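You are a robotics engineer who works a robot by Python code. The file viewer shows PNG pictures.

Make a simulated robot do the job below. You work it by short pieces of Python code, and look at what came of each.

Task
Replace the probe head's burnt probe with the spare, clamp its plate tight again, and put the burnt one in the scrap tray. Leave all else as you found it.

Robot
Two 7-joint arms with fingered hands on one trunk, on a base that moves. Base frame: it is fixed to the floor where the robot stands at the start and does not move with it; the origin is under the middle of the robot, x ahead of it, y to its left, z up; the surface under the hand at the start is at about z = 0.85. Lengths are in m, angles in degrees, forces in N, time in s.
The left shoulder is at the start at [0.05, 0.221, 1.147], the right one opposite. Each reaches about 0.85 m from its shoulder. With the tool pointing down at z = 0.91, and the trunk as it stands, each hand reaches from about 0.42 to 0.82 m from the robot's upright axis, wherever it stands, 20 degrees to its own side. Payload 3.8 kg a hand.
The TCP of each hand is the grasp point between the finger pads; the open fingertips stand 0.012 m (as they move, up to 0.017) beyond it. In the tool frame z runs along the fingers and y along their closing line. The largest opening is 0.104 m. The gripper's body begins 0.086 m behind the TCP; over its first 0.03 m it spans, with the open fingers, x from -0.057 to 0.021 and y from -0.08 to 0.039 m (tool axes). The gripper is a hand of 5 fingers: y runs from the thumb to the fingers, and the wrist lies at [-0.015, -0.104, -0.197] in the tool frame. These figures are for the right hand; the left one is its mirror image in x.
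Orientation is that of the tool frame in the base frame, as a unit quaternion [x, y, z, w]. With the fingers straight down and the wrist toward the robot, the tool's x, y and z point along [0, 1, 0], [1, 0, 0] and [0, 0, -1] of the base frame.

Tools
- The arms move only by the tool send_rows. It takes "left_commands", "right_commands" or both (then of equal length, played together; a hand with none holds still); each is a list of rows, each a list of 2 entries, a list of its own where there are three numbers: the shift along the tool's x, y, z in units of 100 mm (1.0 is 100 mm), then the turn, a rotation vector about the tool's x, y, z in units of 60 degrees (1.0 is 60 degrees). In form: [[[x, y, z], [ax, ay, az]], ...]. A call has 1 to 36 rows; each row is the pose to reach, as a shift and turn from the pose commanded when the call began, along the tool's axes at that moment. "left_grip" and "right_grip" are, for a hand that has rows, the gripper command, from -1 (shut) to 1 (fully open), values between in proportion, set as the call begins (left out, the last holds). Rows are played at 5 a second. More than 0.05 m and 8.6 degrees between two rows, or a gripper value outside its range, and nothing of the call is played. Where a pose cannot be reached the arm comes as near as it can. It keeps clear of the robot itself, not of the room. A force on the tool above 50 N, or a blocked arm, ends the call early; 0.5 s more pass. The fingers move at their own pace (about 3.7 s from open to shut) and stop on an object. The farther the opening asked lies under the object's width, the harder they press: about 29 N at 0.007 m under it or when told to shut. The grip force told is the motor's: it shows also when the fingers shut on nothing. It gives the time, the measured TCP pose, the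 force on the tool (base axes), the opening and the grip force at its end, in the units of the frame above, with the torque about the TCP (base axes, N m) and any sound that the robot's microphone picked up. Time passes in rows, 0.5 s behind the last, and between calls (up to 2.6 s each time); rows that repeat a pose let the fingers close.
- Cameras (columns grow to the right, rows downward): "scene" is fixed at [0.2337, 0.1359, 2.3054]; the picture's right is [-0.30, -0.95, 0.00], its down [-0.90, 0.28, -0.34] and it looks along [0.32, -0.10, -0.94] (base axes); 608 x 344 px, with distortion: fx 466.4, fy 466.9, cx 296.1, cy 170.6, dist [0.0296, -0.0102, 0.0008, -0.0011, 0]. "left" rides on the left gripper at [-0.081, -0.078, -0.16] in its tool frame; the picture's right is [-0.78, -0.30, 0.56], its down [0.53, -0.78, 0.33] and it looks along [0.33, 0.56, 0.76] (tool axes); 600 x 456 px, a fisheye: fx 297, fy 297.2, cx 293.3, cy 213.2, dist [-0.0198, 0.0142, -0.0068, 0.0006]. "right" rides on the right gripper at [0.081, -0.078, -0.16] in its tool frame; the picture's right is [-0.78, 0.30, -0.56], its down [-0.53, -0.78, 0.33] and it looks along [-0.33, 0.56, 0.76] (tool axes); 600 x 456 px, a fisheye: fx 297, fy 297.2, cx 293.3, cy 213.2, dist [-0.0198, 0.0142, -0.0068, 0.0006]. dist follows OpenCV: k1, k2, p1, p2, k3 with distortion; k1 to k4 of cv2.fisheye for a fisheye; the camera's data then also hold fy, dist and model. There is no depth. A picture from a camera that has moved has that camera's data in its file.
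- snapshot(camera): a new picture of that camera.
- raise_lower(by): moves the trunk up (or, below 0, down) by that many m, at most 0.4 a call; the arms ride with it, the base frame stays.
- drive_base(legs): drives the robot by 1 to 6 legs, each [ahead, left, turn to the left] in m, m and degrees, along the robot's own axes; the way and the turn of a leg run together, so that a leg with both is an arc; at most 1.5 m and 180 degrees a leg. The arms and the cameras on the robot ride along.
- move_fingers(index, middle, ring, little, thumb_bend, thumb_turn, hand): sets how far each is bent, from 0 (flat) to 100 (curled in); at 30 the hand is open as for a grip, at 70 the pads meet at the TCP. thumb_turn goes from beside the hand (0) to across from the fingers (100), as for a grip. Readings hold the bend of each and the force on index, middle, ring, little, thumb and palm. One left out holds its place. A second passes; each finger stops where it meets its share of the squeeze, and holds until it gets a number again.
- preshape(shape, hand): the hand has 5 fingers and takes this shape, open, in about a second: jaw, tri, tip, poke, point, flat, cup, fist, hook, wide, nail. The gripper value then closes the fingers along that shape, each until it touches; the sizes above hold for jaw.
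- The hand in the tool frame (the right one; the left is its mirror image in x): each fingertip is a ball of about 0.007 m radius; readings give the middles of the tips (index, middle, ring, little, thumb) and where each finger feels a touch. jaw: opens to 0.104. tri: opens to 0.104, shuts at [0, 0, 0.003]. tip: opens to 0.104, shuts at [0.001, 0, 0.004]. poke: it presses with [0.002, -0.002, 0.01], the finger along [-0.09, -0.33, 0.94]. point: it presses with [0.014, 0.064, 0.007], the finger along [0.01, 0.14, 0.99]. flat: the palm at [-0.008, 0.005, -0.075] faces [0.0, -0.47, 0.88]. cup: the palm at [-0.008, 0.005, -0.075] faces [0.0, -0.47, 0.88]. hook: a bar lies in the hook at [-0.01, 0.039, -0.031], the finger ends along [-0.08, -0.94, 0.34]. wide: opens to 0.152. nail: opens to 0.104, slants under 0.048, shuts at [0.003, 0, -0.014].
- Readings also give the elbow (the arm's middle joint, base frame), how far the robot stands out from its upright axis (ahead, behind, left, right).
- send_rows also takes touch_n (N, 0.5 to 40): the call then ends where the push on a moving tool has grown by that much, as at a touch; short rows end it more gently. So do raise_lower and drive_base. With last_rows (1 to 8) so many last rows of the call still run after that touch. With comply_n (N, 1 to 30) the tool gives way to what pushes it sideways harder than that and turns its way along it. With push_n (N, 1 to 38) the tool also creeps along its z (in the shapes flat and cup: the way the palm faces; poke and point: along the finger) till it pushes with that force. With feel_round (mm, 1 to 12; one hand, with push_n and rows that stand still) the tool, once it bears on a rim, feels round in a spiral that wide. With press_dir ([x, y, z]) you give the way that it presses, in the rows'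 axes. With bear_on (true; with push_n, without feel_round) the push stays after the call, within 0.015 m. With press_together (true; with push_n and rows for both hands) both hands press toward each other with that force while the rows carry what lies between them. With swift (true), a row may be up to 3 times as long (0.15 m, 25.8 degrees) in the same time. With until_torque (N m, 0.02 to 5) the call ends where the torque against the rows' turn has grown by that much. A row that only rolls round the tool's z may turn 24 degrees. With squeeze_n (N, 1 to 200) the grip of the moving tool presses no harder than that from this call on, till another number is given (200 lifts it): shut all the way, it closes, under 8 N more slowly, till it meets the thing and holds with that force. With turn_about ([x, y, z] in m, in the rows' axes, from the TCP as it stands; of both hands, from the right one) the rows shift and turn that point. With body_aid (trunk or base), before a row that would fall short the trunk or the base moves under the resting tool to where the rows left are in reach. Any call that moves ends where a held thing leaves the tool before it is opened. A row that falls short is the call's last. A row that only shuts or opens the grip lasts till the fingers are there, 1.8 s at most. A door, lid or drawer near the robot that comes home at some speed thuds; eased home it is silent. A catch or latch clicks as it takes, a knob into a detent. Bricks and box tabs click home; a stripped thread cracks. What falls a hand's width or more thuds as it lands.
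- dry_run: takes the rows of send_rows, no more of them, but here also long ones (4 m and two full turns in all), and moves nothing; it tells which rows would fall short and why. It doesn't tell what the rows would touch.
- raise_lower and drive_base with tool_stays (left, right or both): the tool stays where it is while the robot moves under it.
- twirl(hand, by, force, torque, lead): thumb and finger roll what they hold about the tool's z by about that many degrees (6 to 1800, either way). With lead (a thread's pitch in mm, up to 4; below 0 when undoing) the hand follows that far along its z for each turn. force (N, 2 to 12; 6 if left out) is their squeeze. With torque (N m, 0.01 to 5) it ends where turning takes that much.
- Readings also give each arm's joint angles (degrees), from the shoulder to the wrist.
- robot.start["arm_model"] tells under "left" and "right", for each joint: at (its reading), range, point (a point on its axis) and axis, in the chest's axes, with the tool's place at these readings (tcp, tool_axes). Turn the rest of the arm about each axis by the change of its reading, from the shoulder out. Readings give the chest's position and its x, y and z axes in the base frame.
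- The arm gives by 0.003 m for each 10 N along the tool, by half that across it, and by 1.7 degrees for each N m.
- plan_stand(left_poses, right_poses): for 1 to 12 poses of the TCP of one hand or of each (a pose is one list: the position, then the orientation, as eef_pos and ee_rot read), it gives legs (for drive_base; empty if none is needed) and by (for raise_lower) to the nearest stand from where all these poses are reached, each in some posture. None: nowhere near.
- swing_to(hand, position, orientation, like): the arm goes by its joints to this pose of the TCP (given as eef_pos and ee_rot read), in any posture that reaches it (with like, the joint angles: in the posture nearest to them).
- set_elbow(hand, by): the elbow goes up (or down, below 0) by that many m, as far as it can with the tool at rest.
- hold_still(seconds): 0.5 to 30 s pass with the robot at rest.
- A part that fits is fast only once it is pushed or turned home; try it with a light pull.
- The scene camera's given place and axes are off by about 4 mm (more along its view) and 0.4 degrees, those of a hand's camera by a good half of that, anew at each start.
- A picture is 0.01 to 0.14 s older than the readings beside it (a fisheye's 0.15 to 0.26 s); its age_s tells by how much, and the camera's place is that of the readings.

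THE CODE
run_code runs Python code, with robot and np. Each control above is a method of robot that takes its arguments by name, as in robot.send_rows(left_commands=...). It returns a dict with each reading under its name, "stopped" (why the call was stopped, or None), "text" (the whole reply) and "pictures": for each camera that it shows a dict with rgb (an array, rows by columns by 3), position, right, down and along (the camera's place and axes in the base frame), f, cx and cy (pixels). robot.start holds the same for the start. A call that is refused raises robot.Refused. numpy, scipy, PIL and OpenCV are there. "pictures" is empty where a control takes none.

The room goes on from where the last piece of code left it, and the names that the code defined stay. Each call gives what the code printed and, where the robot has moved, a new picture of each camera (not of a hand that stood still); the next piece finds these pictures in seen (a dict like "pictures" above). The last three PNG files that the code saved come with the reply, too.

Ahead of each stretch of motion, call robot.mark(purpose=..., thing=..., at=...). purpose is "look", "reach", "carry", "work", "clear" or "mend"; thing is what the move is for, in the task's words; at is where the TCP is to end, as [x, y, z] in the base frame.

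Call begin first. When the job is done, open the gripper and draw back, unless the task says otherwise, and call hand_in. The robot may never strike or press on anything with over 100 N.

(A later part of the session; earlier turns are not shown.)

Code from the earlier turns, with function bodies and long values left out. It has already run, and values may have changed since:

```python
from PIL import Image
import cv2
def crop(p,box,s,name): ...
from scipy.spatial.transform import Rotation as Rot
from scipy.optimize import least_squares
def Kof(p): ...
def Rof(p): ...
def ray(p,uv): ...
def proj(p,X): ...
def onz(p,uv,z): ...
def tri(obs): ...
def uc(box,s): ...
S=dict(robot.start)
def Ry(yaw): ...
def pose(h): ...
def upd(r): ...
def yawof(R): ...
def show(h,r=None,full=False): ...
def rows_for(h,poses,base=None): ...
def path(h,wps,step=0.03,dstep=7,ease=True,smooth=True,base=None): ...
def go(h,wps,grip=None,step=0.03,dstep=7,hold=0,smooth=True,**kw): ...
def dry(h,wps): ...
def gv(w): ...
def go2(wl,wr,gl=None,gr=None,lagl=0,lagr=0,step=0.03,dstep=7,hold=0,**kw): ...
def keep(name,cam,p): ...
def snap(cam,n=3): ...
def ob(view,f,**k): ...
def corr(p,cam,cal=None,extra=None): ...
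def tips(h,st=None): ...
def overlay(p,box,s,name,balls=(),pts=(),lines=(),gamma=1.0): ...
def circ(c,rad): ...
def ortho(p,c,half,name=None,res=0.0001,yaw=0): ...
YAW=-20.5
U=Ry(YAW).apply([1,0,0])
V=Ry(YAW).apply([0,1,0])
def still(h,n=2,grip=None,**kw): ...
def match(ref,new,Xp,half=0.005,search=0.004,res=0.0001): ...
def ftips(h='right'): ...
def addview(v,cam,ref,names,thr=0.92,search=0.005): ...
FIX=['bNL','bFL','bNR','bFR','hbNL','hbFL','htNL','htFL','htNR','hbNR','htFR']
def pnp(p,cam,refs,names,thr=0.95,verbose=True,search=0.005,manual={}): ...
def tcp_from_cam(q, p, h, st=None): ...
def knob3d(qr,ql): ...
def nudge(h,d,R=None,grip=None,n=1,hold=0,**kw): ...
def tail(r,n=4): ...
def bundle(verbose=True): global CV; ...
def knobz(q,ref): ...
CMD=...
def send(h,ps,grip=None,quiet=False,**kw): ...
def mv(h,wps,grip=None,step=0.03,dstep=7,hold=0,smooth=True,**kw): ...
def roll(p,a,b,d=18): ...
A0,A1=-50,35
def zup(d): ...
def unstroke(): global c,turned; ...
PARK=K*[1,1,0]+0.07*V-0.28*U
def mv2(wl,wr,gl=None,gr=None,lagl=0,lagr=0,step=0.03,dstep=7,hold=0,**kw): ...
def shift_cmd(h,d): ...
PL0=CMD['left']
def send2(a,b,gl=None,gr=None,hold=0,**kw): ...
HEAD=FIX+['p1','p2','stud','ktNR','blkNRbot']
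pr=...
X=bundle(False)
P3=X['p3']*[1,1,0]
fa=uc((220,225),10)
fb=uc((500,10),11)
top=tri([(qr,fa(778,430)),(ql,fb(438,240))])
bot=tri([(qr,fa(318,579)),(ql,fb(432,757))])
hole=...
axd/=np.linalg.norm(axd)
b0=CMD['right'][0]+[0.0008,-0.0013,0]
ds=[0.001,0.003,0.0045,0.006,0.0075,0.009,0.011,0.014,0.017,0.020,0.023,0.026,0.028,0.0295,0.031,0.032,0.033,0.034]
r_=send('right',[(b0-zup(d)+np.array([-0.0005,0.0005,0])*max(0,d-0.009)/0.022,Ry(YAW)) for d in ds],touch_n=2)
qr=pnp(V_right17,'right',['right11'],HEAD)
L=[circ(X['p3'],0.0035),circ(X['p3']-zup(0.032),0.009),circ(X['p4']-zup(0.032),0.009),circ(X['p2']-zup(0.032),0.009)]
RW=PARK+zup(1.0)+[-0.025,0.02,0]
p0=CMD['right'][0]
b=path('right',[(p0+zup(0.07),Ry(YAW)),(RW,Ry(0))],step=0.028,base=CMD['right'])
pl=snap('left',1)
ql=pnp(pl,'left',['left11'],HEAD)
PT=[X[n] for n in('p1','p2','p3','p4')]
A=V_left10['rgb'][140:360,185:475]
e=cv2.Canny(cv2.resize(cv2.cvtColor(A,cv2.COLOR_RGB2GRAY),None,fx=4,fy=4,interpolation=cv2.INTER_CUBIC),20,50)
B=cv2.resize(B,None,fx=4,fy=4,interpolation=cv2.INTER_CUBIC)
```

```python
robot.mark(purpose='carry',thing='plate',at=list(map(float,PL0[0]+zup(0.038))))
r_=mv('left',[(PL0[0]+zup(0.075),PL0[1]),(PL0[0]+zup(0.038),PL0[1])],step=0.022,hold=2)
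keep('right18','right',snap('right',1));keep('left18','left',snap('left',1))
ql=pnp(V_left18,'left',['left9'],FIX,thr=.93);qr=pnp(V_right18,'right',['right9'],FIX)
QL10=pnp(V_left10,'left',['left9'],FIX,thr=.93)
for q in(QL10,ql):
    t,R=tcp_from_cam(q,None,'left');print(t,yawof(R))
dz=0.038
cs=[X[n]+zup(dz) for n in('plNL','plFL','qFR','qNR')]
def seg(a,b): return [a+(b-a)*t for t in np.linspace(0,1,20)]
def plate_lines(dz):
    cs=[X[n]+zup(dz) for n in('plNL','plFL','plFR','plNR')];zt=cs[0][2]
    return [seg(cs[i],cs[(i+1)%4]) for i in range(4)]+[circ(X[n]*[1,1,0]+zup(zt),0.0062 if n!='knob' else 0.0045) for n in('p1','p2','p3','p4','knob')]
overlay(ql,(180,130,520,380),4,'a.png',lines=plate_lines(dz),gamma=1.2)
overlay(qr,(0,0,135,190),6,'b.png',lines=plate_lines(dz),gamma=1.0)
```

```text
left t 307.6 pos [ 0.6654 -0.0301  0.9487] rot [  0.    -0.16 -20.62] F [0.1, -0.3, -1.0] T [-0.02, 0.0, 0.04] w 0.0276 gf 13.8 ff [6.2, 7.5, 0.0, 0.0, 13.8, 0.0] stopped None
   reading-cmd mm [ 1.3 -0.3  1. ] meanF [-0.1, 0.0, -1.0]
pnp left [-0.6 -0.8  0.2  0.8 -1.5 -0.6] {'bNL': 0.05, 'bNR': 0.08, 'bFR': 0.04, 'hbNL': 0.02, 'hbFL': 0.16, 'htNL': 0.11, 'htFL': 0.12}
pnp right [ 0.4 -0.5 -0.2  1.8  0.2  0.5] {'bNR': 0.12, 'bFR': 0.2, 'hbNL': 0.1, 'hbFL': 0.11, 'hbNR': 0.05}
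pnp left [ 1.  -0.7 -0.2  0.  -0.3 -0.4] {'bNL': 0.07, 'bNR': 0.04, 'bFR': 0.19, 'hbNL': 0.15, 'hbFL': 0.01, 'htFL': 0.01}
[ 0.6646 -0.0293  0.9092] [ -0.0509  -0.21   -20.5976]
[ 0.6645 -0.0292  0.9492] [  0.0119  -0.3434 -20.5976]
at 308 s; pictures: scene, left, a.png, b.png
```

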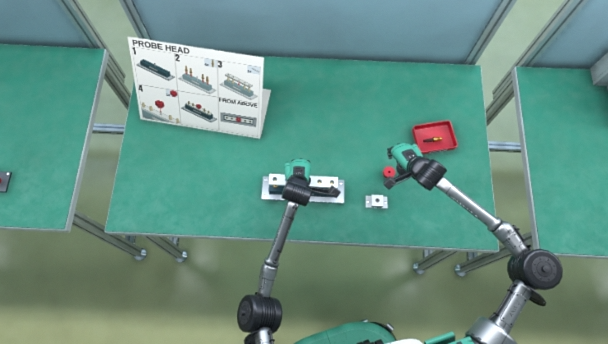

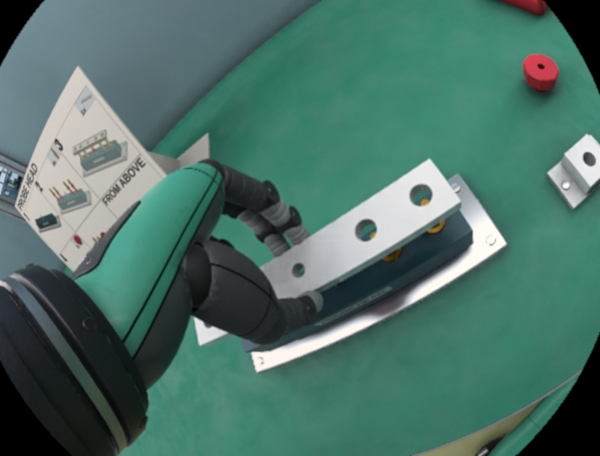

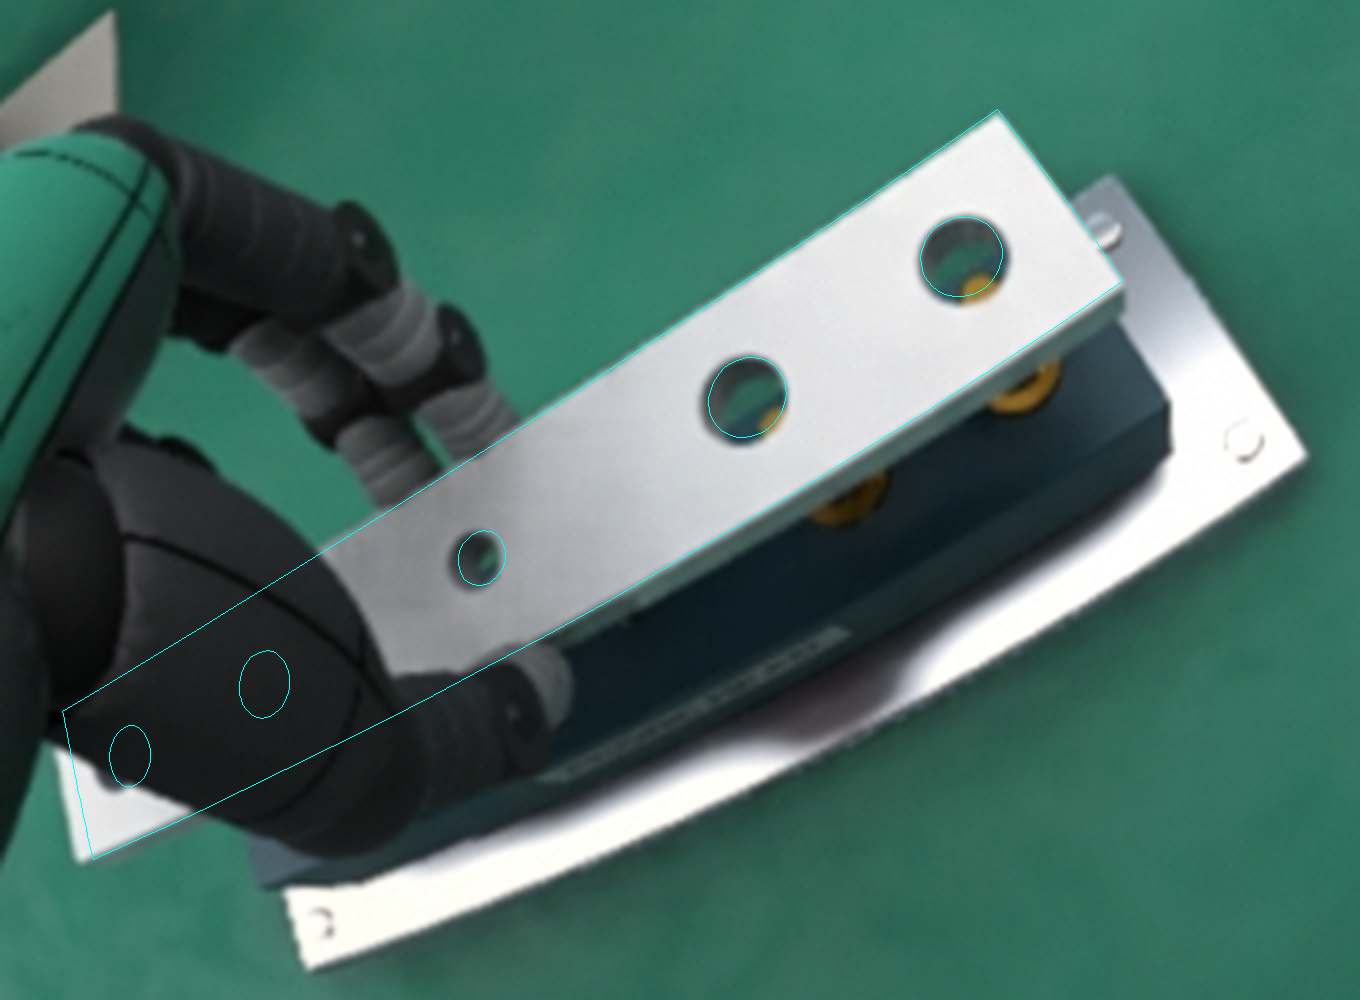

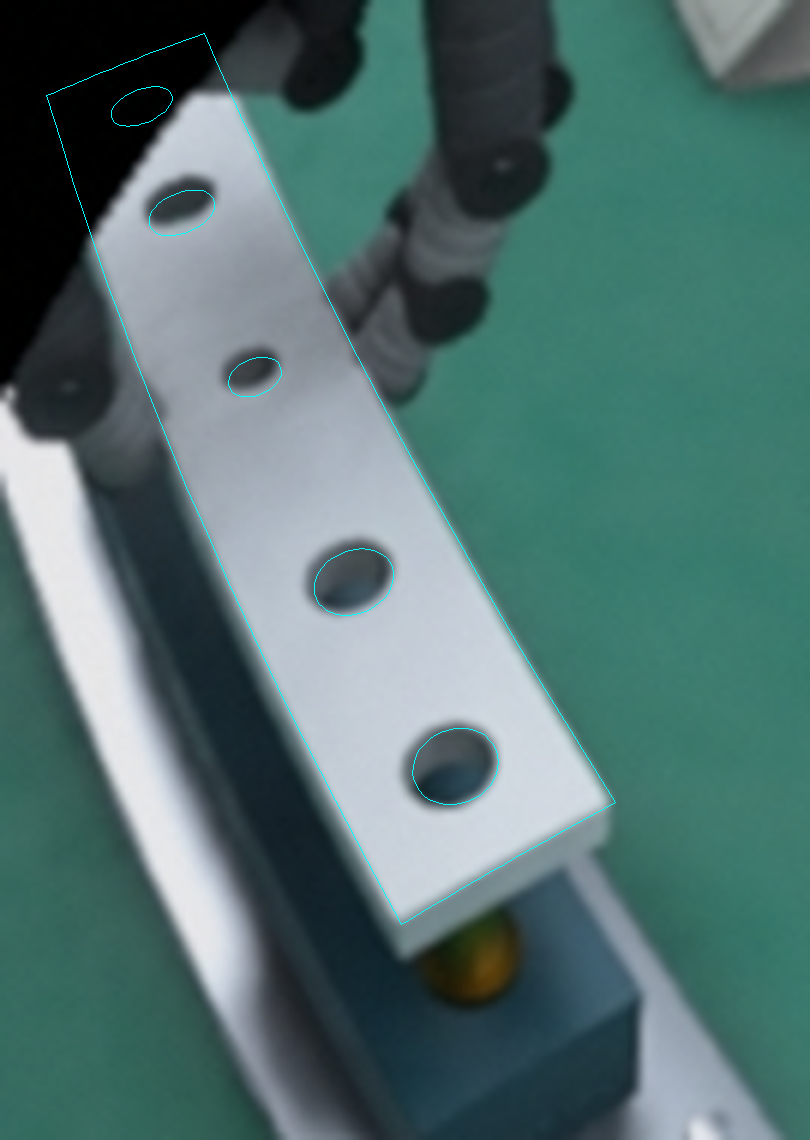

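```python
fa=uc((180,130),4);fb=uc((0,0),6)
zt=np.mean([X[n][2] for n in('plNL','plFL','plFR','plNR')]);C0=X['stud']*[1,1,0]+zup(zt)
hz=lambda n:X[n]*[1,1,0]+zup(zt)
obs=[(ql,fa(963,259),hz('p4')),(ql,fa(745,400),hz('p3')),(ql,fa(476,560),hz('stud')),(ql,fa(78,863),X['plNL']),(ql,fa(998,112),X['plFR']),(ql,fa(1124,287),X['plNR']),
(qr,fb(450,766),hz('p4')),(qr,fb(349,577),hz('p3')),(qr,fb(251,369),hz('stud')),(qr,fb(179,201),hz('p2')),(qr,fb(397,928),X['plNR']),(qr,fb(612,803),X['plFR'])]
f=lambda x:np.concatenate([proj(q,C0+x[:3]+Rot.from_rotvec(x[3:]).apply(M-C0))[0]-uv for q,uv,M in obs]+[x[3:]/0.1])
sol=least_squares(f,np.array([0,0,.038,0,0,0]),x_scale=.001);print(sol.x[:3]*1000,np.degrees(sol.x[3:]),'about U,V',np.degrees(sol.x[3:])@U,np.degrees(sol.x[3:])@V,sol.fun.round(2))
```

```text
[-0.5424  0.4008 39.9963] [ 0.6664 -1.5441 -0.0063] about U,V -1.2129568692430668 1.1649107331841746 [-0.28  0.17  0.02 -0.19 -0.03  0.02  0.19 -0.13  0.09  0.16  0.23 -0.13  0.16 -0.    0.05  0.12 -0.16 -0.02 -0.19 -0.26  0.08 -0.12 -0.16  0.    0.12 -0.27
 -0.  ]
at 308 s; pictures: none, as the robot has not moved
```

```python
Rc=Rot.from_rotvec(-1.1*V+0.6*U,degrees=True)*CMD['left'][1]
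b0=CMD['left'][0]+[0.0005,-0.0004,0]
robot.mark(purpose='carry',thing='plate',at=list(map(float,b0-zup(0.039))))
ds=[0.002,0.005,0.008,0.011,0.013,0.015,0.017,0.019,0.021,0.024,0.027,0.030,0.033,0.0355,0.0375,0.039,0.040,0.041,0.042,0.043]
r_=send('left',[(b0-zup(d),Rc) for d in ds],touch_n=3.5);tail(r_)
keep('right19','right',snap('right',1));keep('left19','left',snap('left',1))
ql=pnp(V_left19,'left',['left9'],FIX,thr=.93);qr=pnp(V_right19,'right',['right9'],FIX)
t,R=tcp_from_cam(ql,None,'left');print(t,yawof(R))
overlay(ql,(180,130,520,380),4,'a.png',lines=plate_lines(0),pts=PT,gamma=1.2)
overlay(qr,(0,20,135,210),6,'b.png',lines=plate_lines(0),pts=PT,gamma=1.0)
```

```text
CMD reset to reading
left t 312.3 pos [ 0.6655 -0.0297  0.9093] rot [ -0.98   0.49 -20.62] F [0.5, -0.1, 0.6] T [0.04, 0.02, -0.01] w 0.0272 gf 14.5 ff [6.6, 8.0, 0.0, 0.0, 14.3, 0.0] stopped stopped in row 20 (left hand): the force on the tool changed by as much as was asked; the commanded pose now lies on the row's line, as far along as the tool got
   reading-cmd mm [0. 0. 0.] meanF None
left joints allow a turn about the tool's z of: [50.0, -60.0]
stopped in row 20 (left hand): the force on the tool changed by as much as was asked; the commanded pose now lies on the row's line, as far along as the tool got
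pnp left [-0.8 -0.4 -2.   1.2  1.6 -0.1] {'bNL': 0.04, 'bNR': 0.02, 'bFR': 0.17, 'hbNL': 0.09, 'hbFL': 0.12, 'htFL': 0.08}
pnp right [ 0.5 -0.5 -0.3  1.7  0.3  0.5] {'bNR': 0.11, 'bFR': 0.1, 'hbNL': 0.1, 'hbFL': 0.09, 'hbNR': 0.02}
[ 0.6644 -0.0296  0.909 ] [ -1.0265   0.2899 -20.616 ]
at 312 s; pictures: scene, left, a.png, b.png
```

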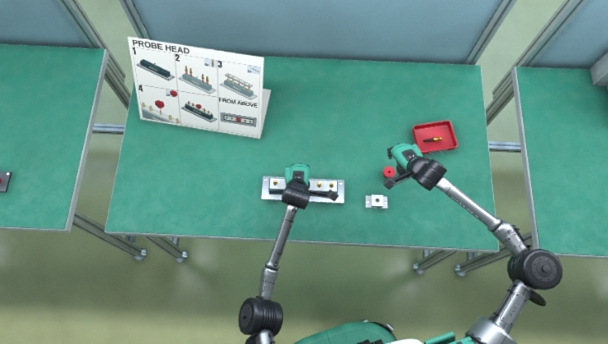

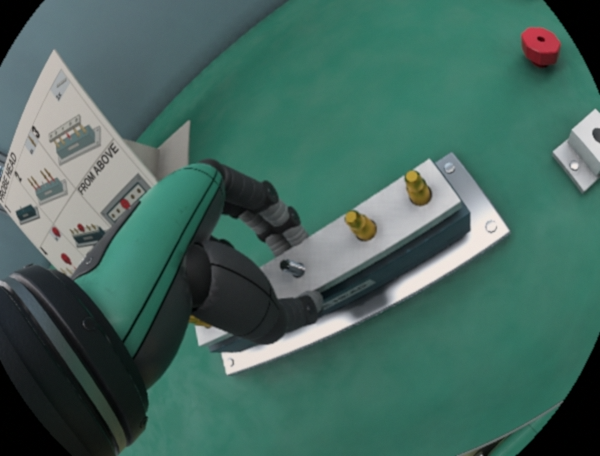

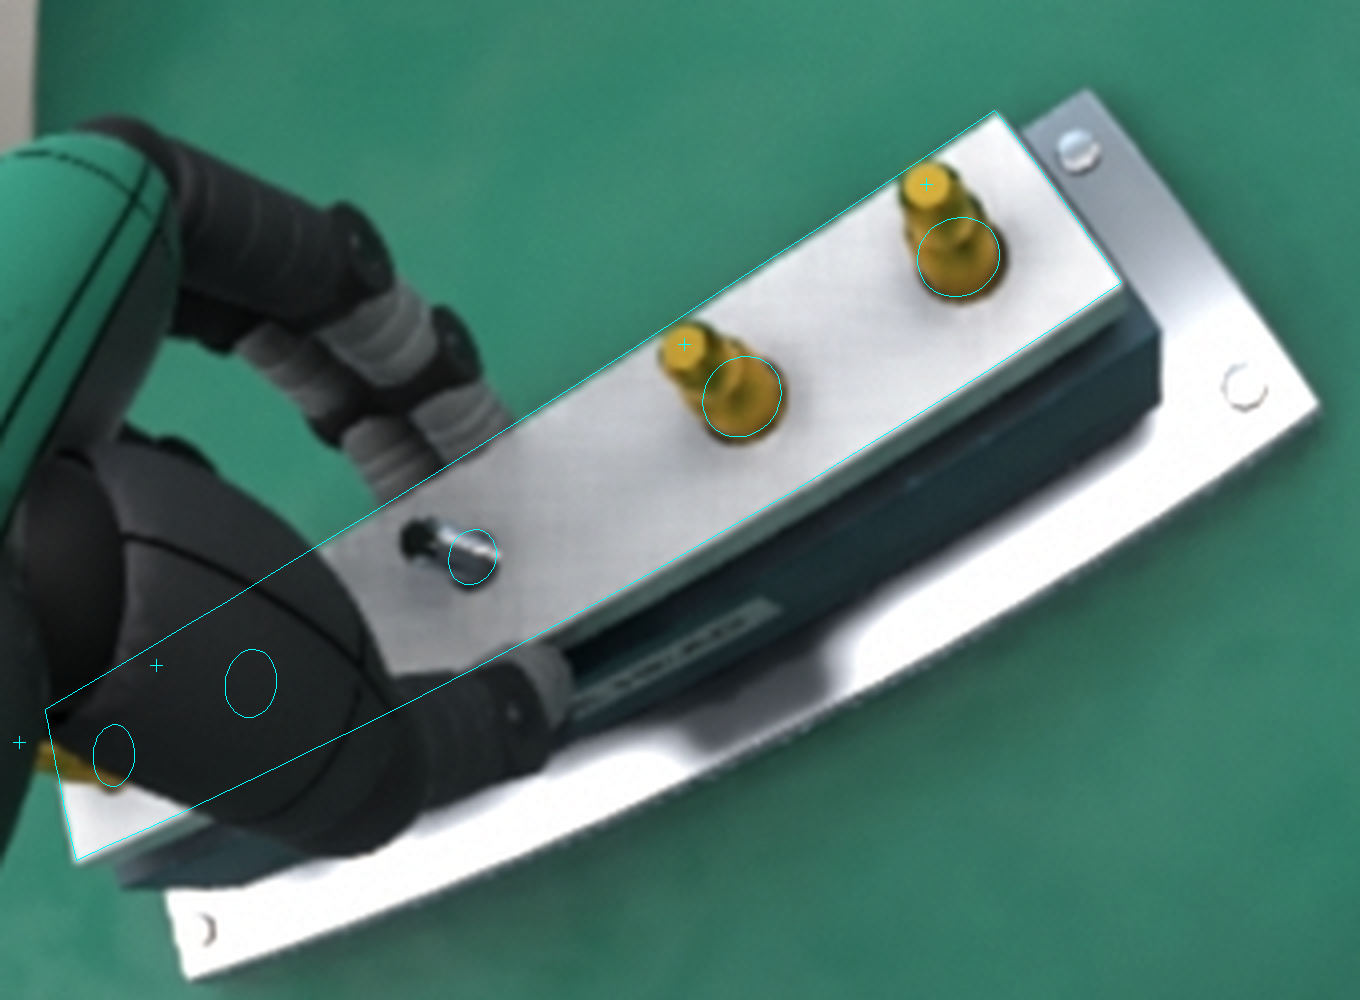

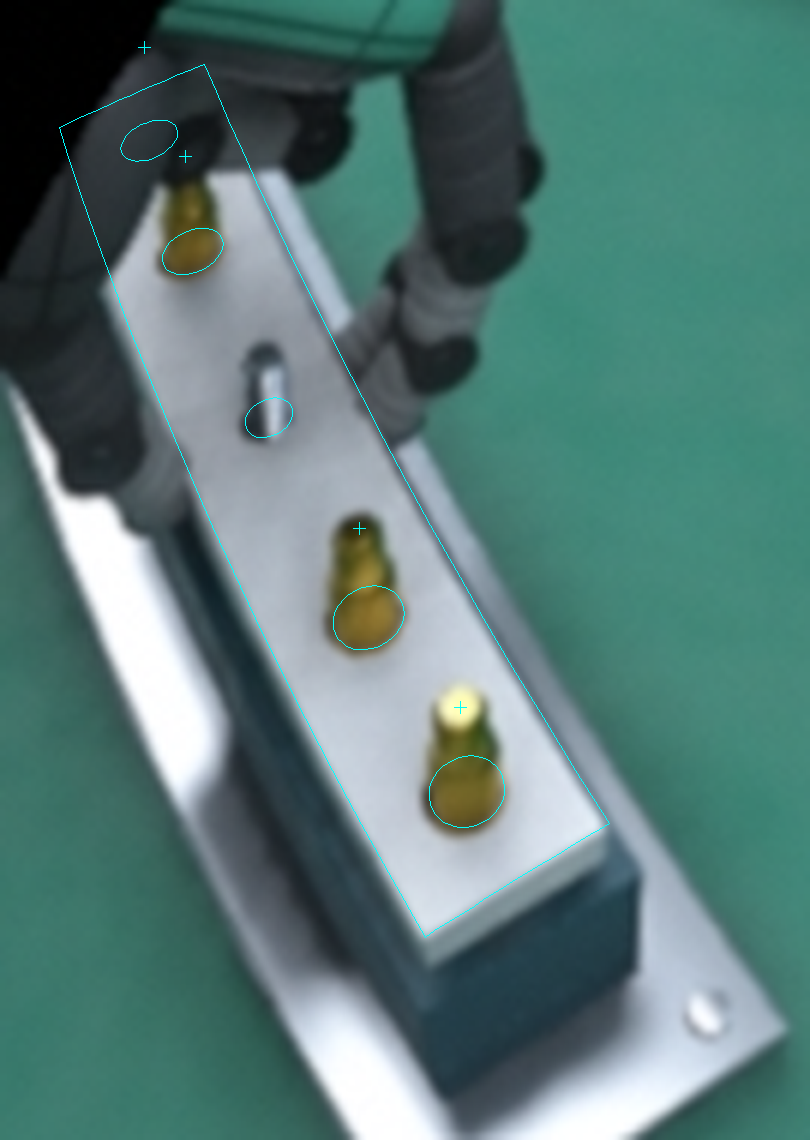

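```python
def holepx(q,guess,half=0.012):
    im=ortho(q,guess,half,res=0.0001).astype(float);r=cv2.GaussianBlur(im[...,0],(0,0),3)
    n=r.shape[0];yy,xx=np.mgrid[:n,:n];c0=(n-1)/2
    rr=np.where(np.hypot(xx-c0,yy-c0)<85,cv2.GaussianBlur(r,(0,0),12),999);y,x=np.unravel_index(rr.argmin(),rr.shape)
    for _ in range(3):
        d=np.hypot(xx-x,yy-y);bg=np.median(r[(d>52)&(d<65)]);lo=np.percentile(r[d<30],30)
        m=(r<0.5*(bg+lo))&(d<55);x,y=xx[m].mean(),yy[m].mean()
    return proj(q,np.array(guess)+[-(y-c0)*1e-4,-(x-c0)*1e-4,0])[0]
g=PARK+zup(0.881)
qs=[CV['right8'],CV['right9'],qr,CV['left9'],ql]
KP,e=tri([(q,holepx(q,g)) for q in qs]);print(KP,e,tcp_from_cam(CV['right8'],None,'right')[0])
t,R=tcp_from_cam(qr,None,'right');print(t,CMD['right'][0],S['right_eef_pos'],X['knob'],X['stud'])
assert np.linalg.norm(KP-g)<0.005
CMD['right']=(0.7*t+0.3*pose('right')[0],Ry(0))
CMD['left']=(np.array([0.6647,-0.0296,0.909]),CMD['left'][1])
GK=KP+[0.0,-0.0005,-0.005]
LW2=np.array([0.671,0.2503,1.0396])
robot.mark(purpose='clear',thing='plate',at=list(map(float,LW2)))
send('left',[CMD['left']],grip=gv(0.052))
robot.mark(purpose='reach',thing='knob that clamps the plate',at=list(map(float,GK)))
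a=path('left',[(CMD['left'][0]+zup(0.08),Ry(YAW)),(LW2,Ry(-19.7))],step=0.028,base=CMD['left'])
b=path('right',[(GK+zup(0.05),Ry(0)),(GK,Ry(0))],step=0.014,base=CMD['right'])
r_=send2(a,b)
keep('right20','right',snap('right',1))
qr=pnp(V_right20,'right',['right8'],FIX);t,R=tcp_from_cam(qr,None,'right');print(t,GK,onz(qr,holepx(qr,KP),KP[2]))
```

```text
[ 0.6312 -0.3147  0.8801] [0.3576 0.1525 0.2731 0.2243 0.1731] [ 0.631  -0.3166  0.875 ]
[ 0.6065 -0.298   1.0009] [ 0.6063 -0.2965  1.    ] [0.6066, -0.2985, 1.0019] [ 0.665  -0.0302  0.9392] [ 0.6649 -0.0303  0.9268]
left t 314.0 pos [ 0.6645 -0.03    0.9079] rot [ -0.98   0.49 -20.62] F [-0.1, 0.6, -1.0] T [0.01, 0.0, -0.02] w 0.0523 gf 0.1 ff [0.0, 0.0, 0.1, 0.0, 0.0, 0.0] stopped None
   reading-cmd mm [-0.2 -0.4 -1.1] meanF [0.47, -0.05, 0.17]
left t 317.5 pos [0.6705 0.2504 1.0407] rot [ -0.16   0.16 -19.79] F [-0.5, -0.6, -0.3] T [0.03, -0.01, -0.05] w 0.0527 gf 0.2 ff [0.0, 0.0, 0.0, 0.0, 0.0, 0.0] stopped None
   reading-cmd mm [-0.5  0.1  1.1]
right t 317.5 pos [ 0.6307 -0.315   0.8756] rot [-0.08 -0.08  0.  ] F [0.7, 0.6, -0.4] T [-0.03, 0.01, 0.0] w 0.0529 gf 0.1 ff [0.0, 0.0, 0.0, 0.1, 0.1, 0.0] stopped None
   reading-cmd mm [-0.5  0.2  0.5]
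pnp right [ 0.3 -1.1 -0.7  2.1 -0.1  0.2] {'bNR': 0.08, 'bFR': 0.16, 'hbNL': 0.06, 'hbFL': 0.19, 'hbNR': 0.07}
[ 0.6309 -0.3145  0.8753] [ 0.6312 -0.3152  0.8751] [ 0.6313 -0.3151  0.8801]
at 317 s; pictures: scene, right, left
```

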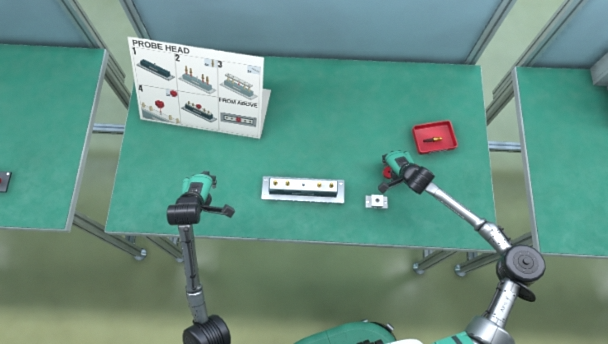

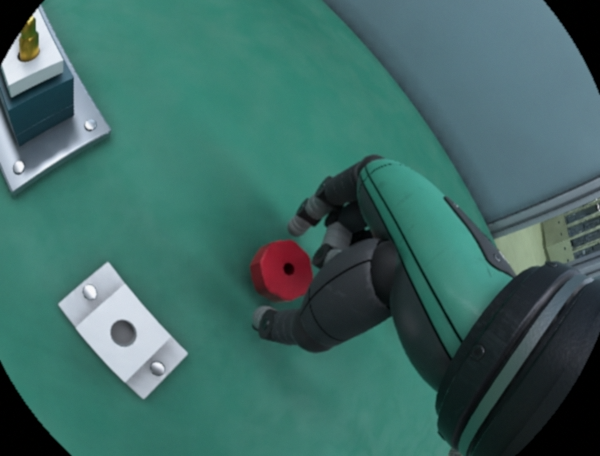

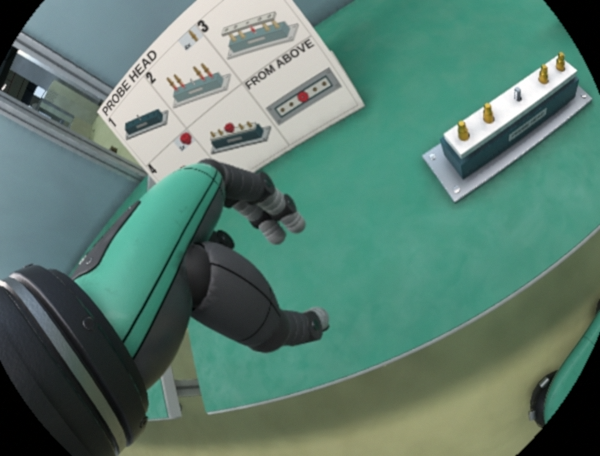

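```python
send('right',[CMD['right']],grip=-1,squeeze_n=10);ftips()
keep('right21','right',snap('right',1))
qr=pnp(V_right21,'right',['right8'],FIX);t,R=tcp_from_cam(qr,None,'right');kk=onz(qr,holepx(qr,KP),KP[2]);e=R.inv().apply(kk-t);print('knob in tool',e)
ST=X['stud']*[1,1,0]
HK=ST-Ry(A1).apply(e*[1,1,0])+zup(0.956)
robot.mark(purpose='carry',thing='knob that clamps the plate',at=list(map(float,HK)))
if S['right_finger forces'][0]>3:
    r_=mv('right',[(GK+zup(0.05),Ry(0)),(GK+zup(0.115)+0.06*U,Ry(3)),(HK+zup(0.04),Ry(A1)),(HK,Ry(A1))],step=0.025,hold=2);ftips()
keep('right22','right',snap('right',1));keep('left22','left',snap('left',1))
LF=FIX+['plNL','plFL','plNR']
qr=pnp(V_right22,'right',['right1','right6'],FIX);ql=pnp(V_left22,'left',['left1'],FIX+['blkNLbot','blkNRbot'])
print(tcp_from_cam(qr,None,'right')[0],HK)
g=ST+zup(0.961);Y,er=tri([(q,holepx(q,g)) for q in(qr,ql)]);print(Y,er,ST)
overlay(qr,(160,140,330,440),4,'a.png',pts=PT+[Y]+[X[n] for n in ('bNL','bNR','bFL','bFR')],lines=[circ(Y,0.019)],gamma=.8)
overlay(ql,(450,30,590,150),8,'b.png',pts=PT+[Y,X['stud']],lines=[circ(Y,0.019)],gamma=.7)
```

```text
right t 319.0 pos [ 0.631  -0.3149  0.8752] rot [-0.08 -0.08  0.  ] F [0.0, 0.2, 1.4] T [0.01, 0.0, -0.05] w 0.035 gf 9.1 ff [8.0, 0.1, 0.1, 0.0, 8.0, 0.0] stopped None
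   reading-cmd mm [-0.2  0.3  0.1] meanF [0.03, 0.07, 0.06]
   tips [ 0.9 23.8  4.3] [  0.9 -25.2   3. ] touch [[-0.001, 0.0194, 0.0045], None, None, None, [-0.0009, -0.0203, 0.0031]]
pnp right [ 0.4 -1.  -0.5  1.7 -0.5  0.3] {'bNR': 0.07, 'bFR': 0.14, 'hbNL': 0.14, 'hbFL': 0.25, 'hbNR': 0.04}
knob in tool [-0.0006  0.0006 -0.0054]
right t 323.2 pos [ 0.6631 -0.0272  0.9565] rot [-0.08 -0.25 34.97] F [-0.7, -0.4, 0.6] T [0.0, -0.01, 0.02] w 0.0339 gf 8.7 ff [7.9, 0.1, 0.0, 0.0, 8.0, 0.1] stopped None
   reading-cmd mm [-1.   2.9  0.5] meanF [0.16, -0.43, -0.53]
   tips [ 0.4 23.2  3.5] [  1.1 -24.7   2.8] touch [[-0.0013, 0.0204, 0.0045], None, None, None, [0.0, -0.0193, 0.0028]]
pnp right [ 0.6 -0.   0.3  1.2  0.6 -3.3] {'bNL': 0.06, 'bNR': 0.09}
pnp left [-0.  -0.5 -0.   1.3  0.2 -0.3] {'bNL': 0.21, 'bFL': 0.14, 'bNR': 0.12, 'blkNLbot': 0.09, 'blkNRbot': 0.1}
[ 0.6647 -0.0282  0.9571] [ 0.6641 -0.0301  0.956 ]
[ 0.6652 -0.0285  0.9626] [0.1786 0.1786] [ 0.6649 -0.0303  0.    ]
at 323 s; pictures: scene, right, a.png, b.png
```

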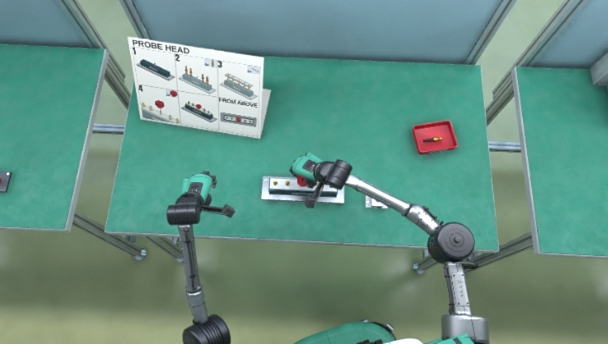

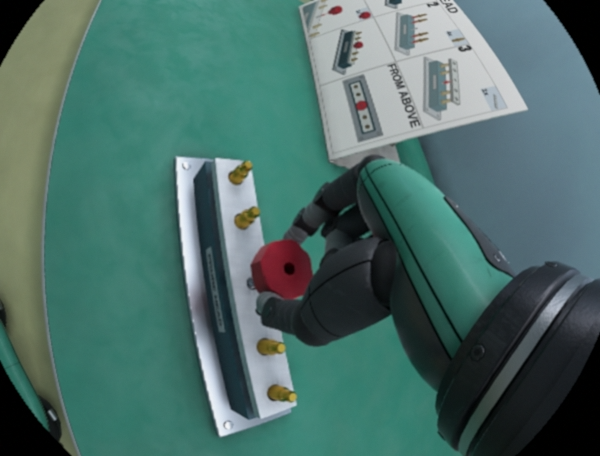

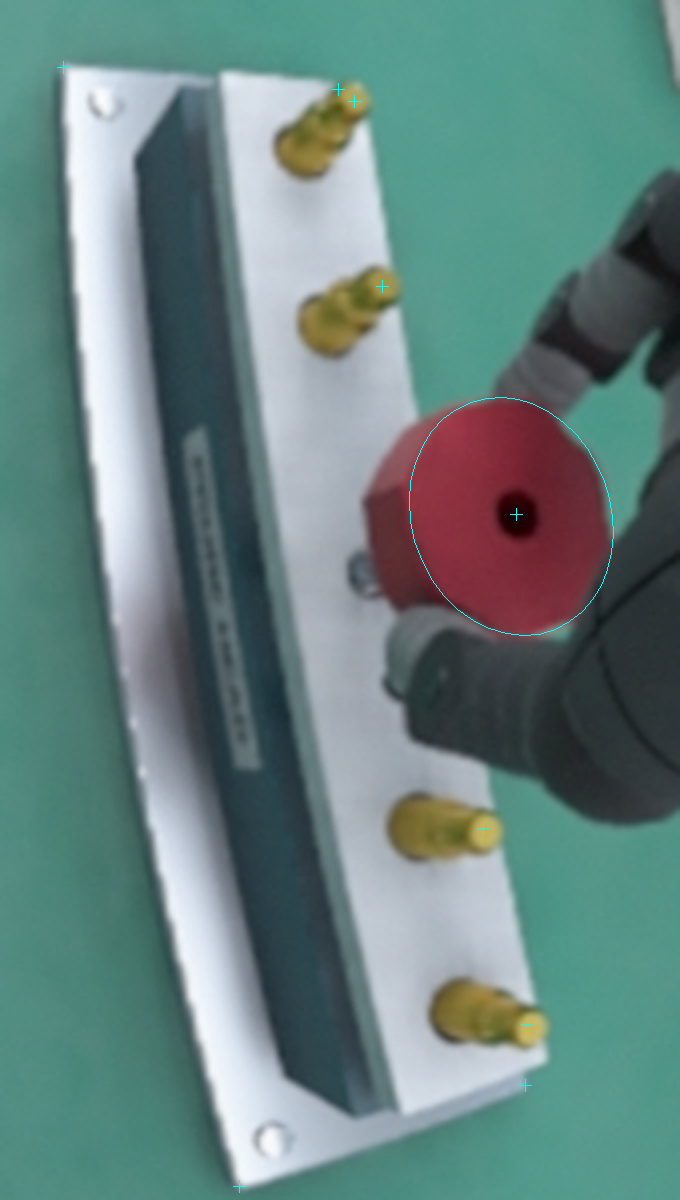

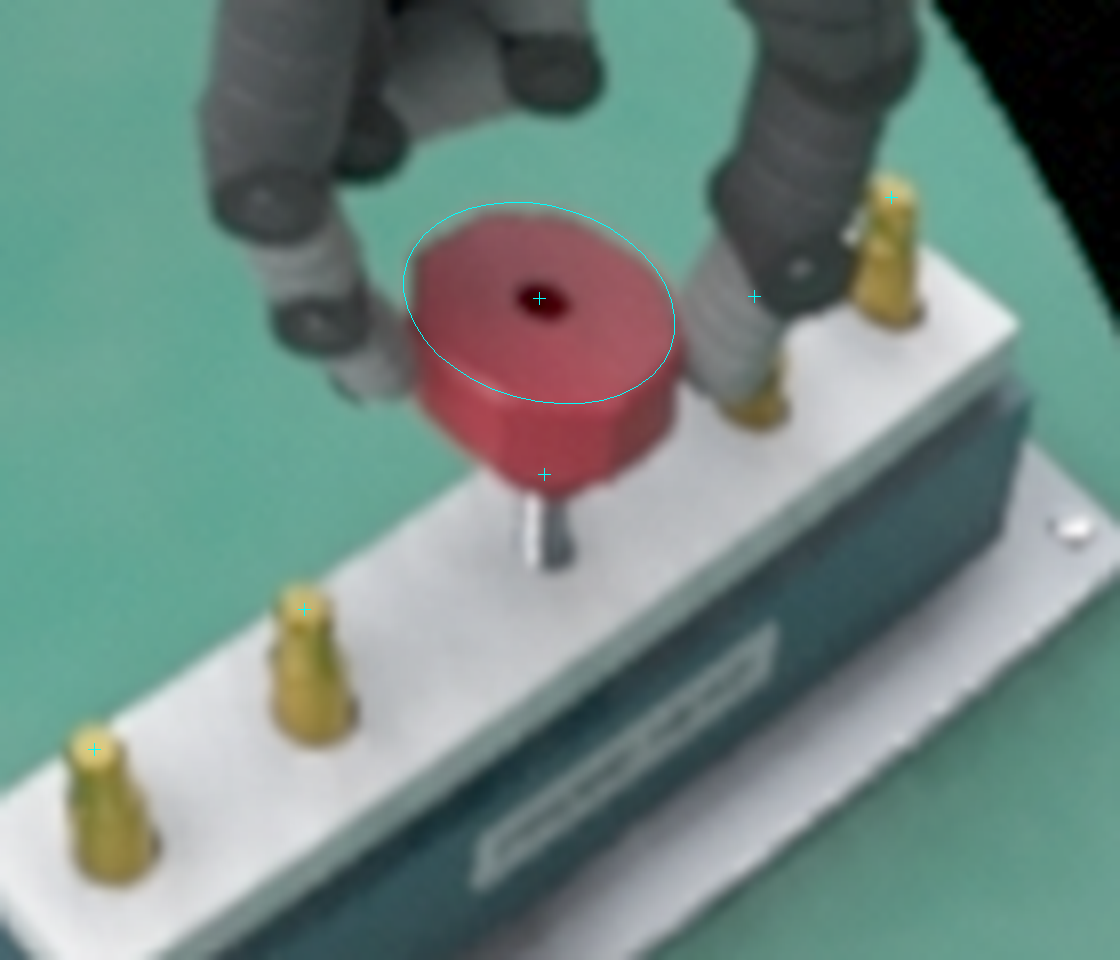

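```python
def up(p,box,s=10): 
    im=Image.fromarray(p['rgb']).crop(box);return np.array(im.resize((im.width*s,im.height*s),Image.BICUBIC))
box=(242,232,322,308)
A=up(V_right20,box);B=up(V_right22,box)
def redm(im):
    f=im.astype(float);return ((f[...,0]-f[...,1])>25).astype(np.uint8)
o=[]
h0=holepx(pnp(V_right20,'right',['right8'],FIX,verbose=False),KP);h1=holepx(qr,Y);print(h0,h1)
cn,_=cv2.findContours(redm(A),cv2.RETR_LIST,cv2.CHAIN_APPROX_NONE)
B2=(255*(B/255.)**.7).astype(np.uint8);cv2.drawContours(B2,cn,-1,(0,255,255),1,offset=tuple(int(v) for v in np.round((h1-h0)*10)))
A2=(255*(A/255.)**.7).astype(np.uint8);cv2.drawContours(A2,cn,-1,(0,255,255),1)
Image.fromarray(np.hstack([A2,B2])).save('a.png')
```

```text
[288.4737 268.3652] [289.1273 268.2762]
at 323 s; pictures: a.png
```

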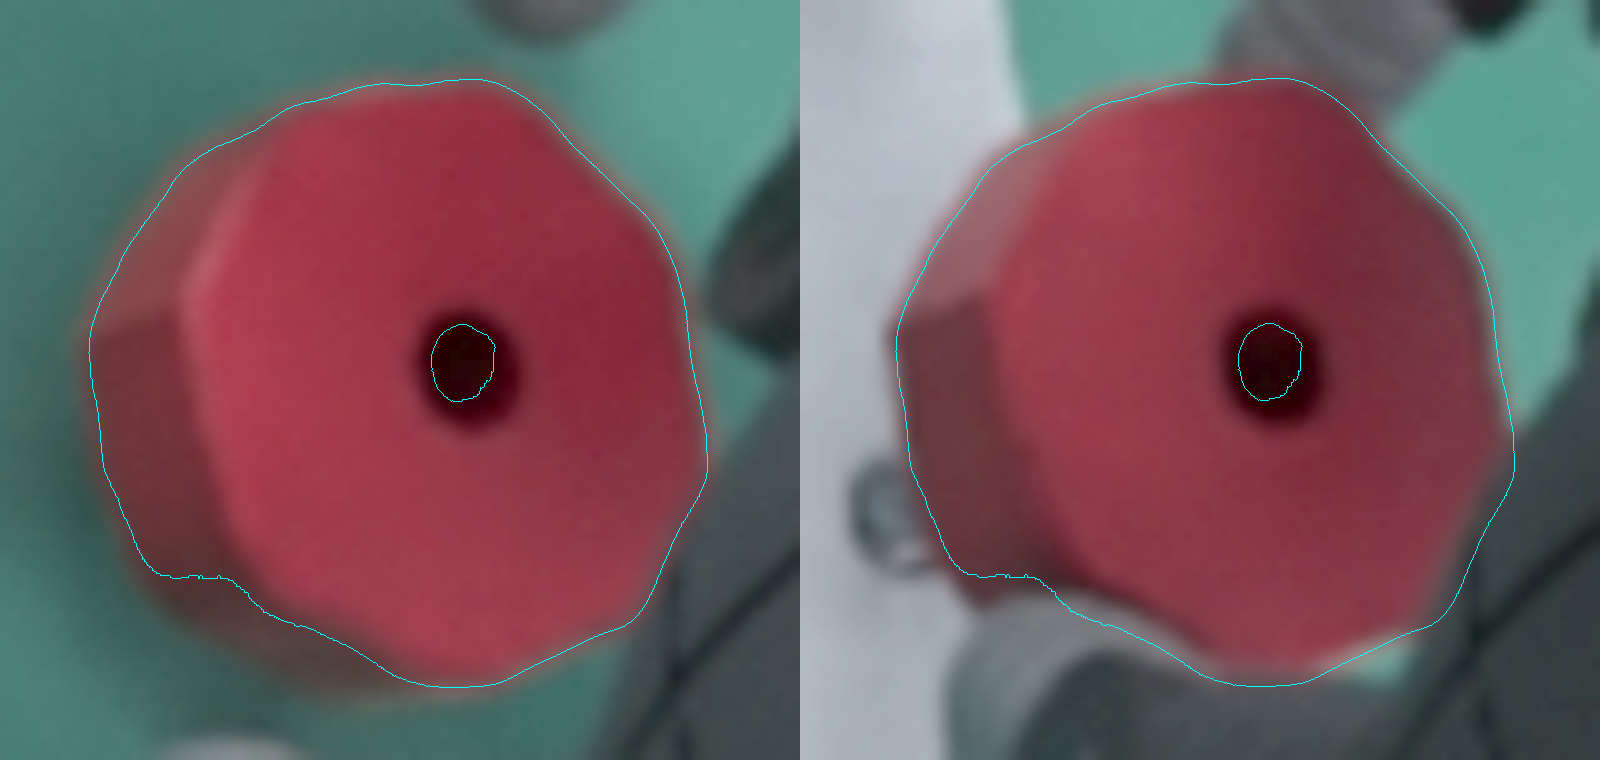

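```python
CMD['right']=(np.array([0.6647,-0.0282,0.9571]),Ry(A1))
b0=CMD['right'][0]+[-0.0003,-0.0019,0]
robot.mark(purpose='carry',thing='knob that clamps the plate',at=list(map(float,b0-zup(0.017))))
ds=[0.001,0.003,0.005,0.0065,0.008,0.010,0.012,0.014,0.0155,0.017,0.018,0.019,0.020,0.021]
r_=send('right',[(b0-zup(d),Ry(A1)) for d in ds],touch_n=2.5);ftips();tail(r_)
def knobstate(save=False):
    global qr,ql,pr,pl
    pr=snap('right',1);pl=snap('left',1)
    qr=pnp(pr,'right',['right1','right6'],FIX,verbose=False);ql=pnp(pl,'left',['left1'],FIX+['blkNLbot','blkNRbot'],verbose=False)
    t=tcp_from_cam(qr,None,'right')[0]
    g=ST+zup(t[2]+0.005);Y,er=tri([(q,holepx(q,g)) for q in(qr,ql)]);print('tcp',t,'knob - start mm',((Y-X['knob'])*1000).round(2),er.round(2))
    if save: overlay(ql,(450,30,590,150),8,'b.png',pts=PT+[Y],lines=[circ(Y,0.019)],gamma=.7)
    return t,Y
t,Y=knobstate(True)
```

```text
CMD reset to reading
right t 325.2 pos [ 0.6639 -0.0318  0.9498] rot [-0.08 -0.25 34.97] F [-0.2, 0.0, -0.4] T [-0.01, -0.03, -0.01] w 0.0343 gf 9.8 ff [9.1, 0.1, 0.0, 0.0, 8.9, 0.0] stopped stopped in row 7 (right hand): the force on the tool changed by as much as was asked; the commanded pose now lies on the row's line, as far along as the tool got
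   reading-cmd mm [0. 0. 0.] meanF None
   tips [ 0.4 23.2  3.5] [ -0.3 -24.4   3.3] touch [[-0.0013, 0.0198, 0.0038], None, None, None, [-0.0012, -0.0205, 0.003]]
right joints allow a turn about the tool's z of: [100.0, 0.0]
stopped in row 7 (right hand): the force on the tool changed by as much as was asked; the commanded pose now lies on the row's line, as far along as the tool got
tcp [ 0.6643 -0.0318  0.9491] knob - start mm [ 0.32 -2.23 15.5 ] [0.07 0.07]
at 325 s; pictures: scene, right, b.png
```

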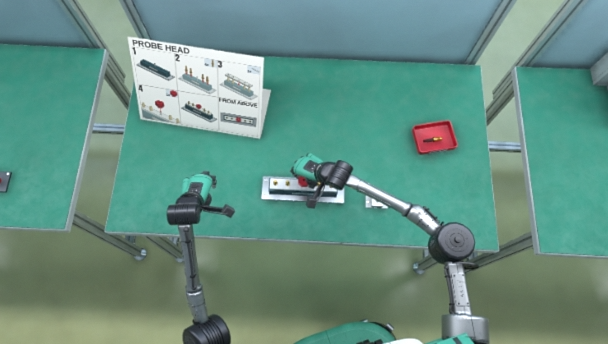

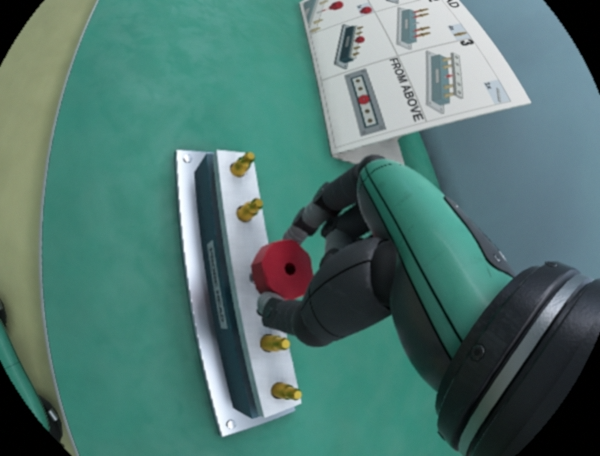

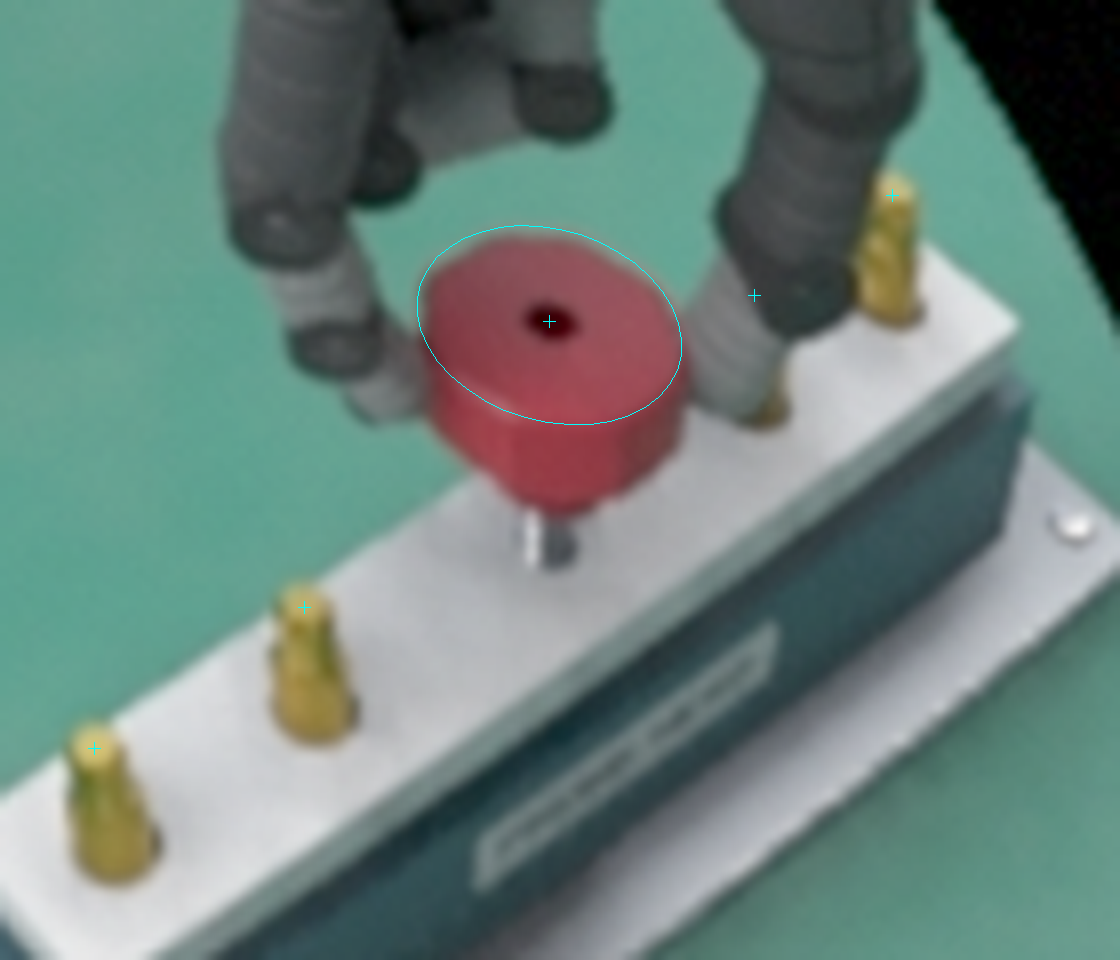

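```python
CMD['right']=(t.copy(),Ry(A1))
b0=t+[-0.0002,0.0016,0.0008]
r_=send('right',[(b0,Ry(A1))]*3)
t,Y=knobstate(True)
```

```text
right t 325.8 pos [ 0.6633 -0.0304  0.9489] rot [-0.08 -0.25 34.97] F [0.1, -0.7, 0.1] T [0.02, 0.02, -0.01] w 0.0343 gf 10.2 ff [8.9, 0.1, 0.0, 0.1, 9.0, 0.0] stopped None
   reading-cmd mm [-0.8 -0.2 -1. ] meanF [-0.34, 0.13, 0.0]
tcp [ 0.6636 -0.0306  0.9494] knob - start mm [-0.15 -0.97 15.44] [0.18 0.18]
at 326 s; pictures: scene, b.png
```

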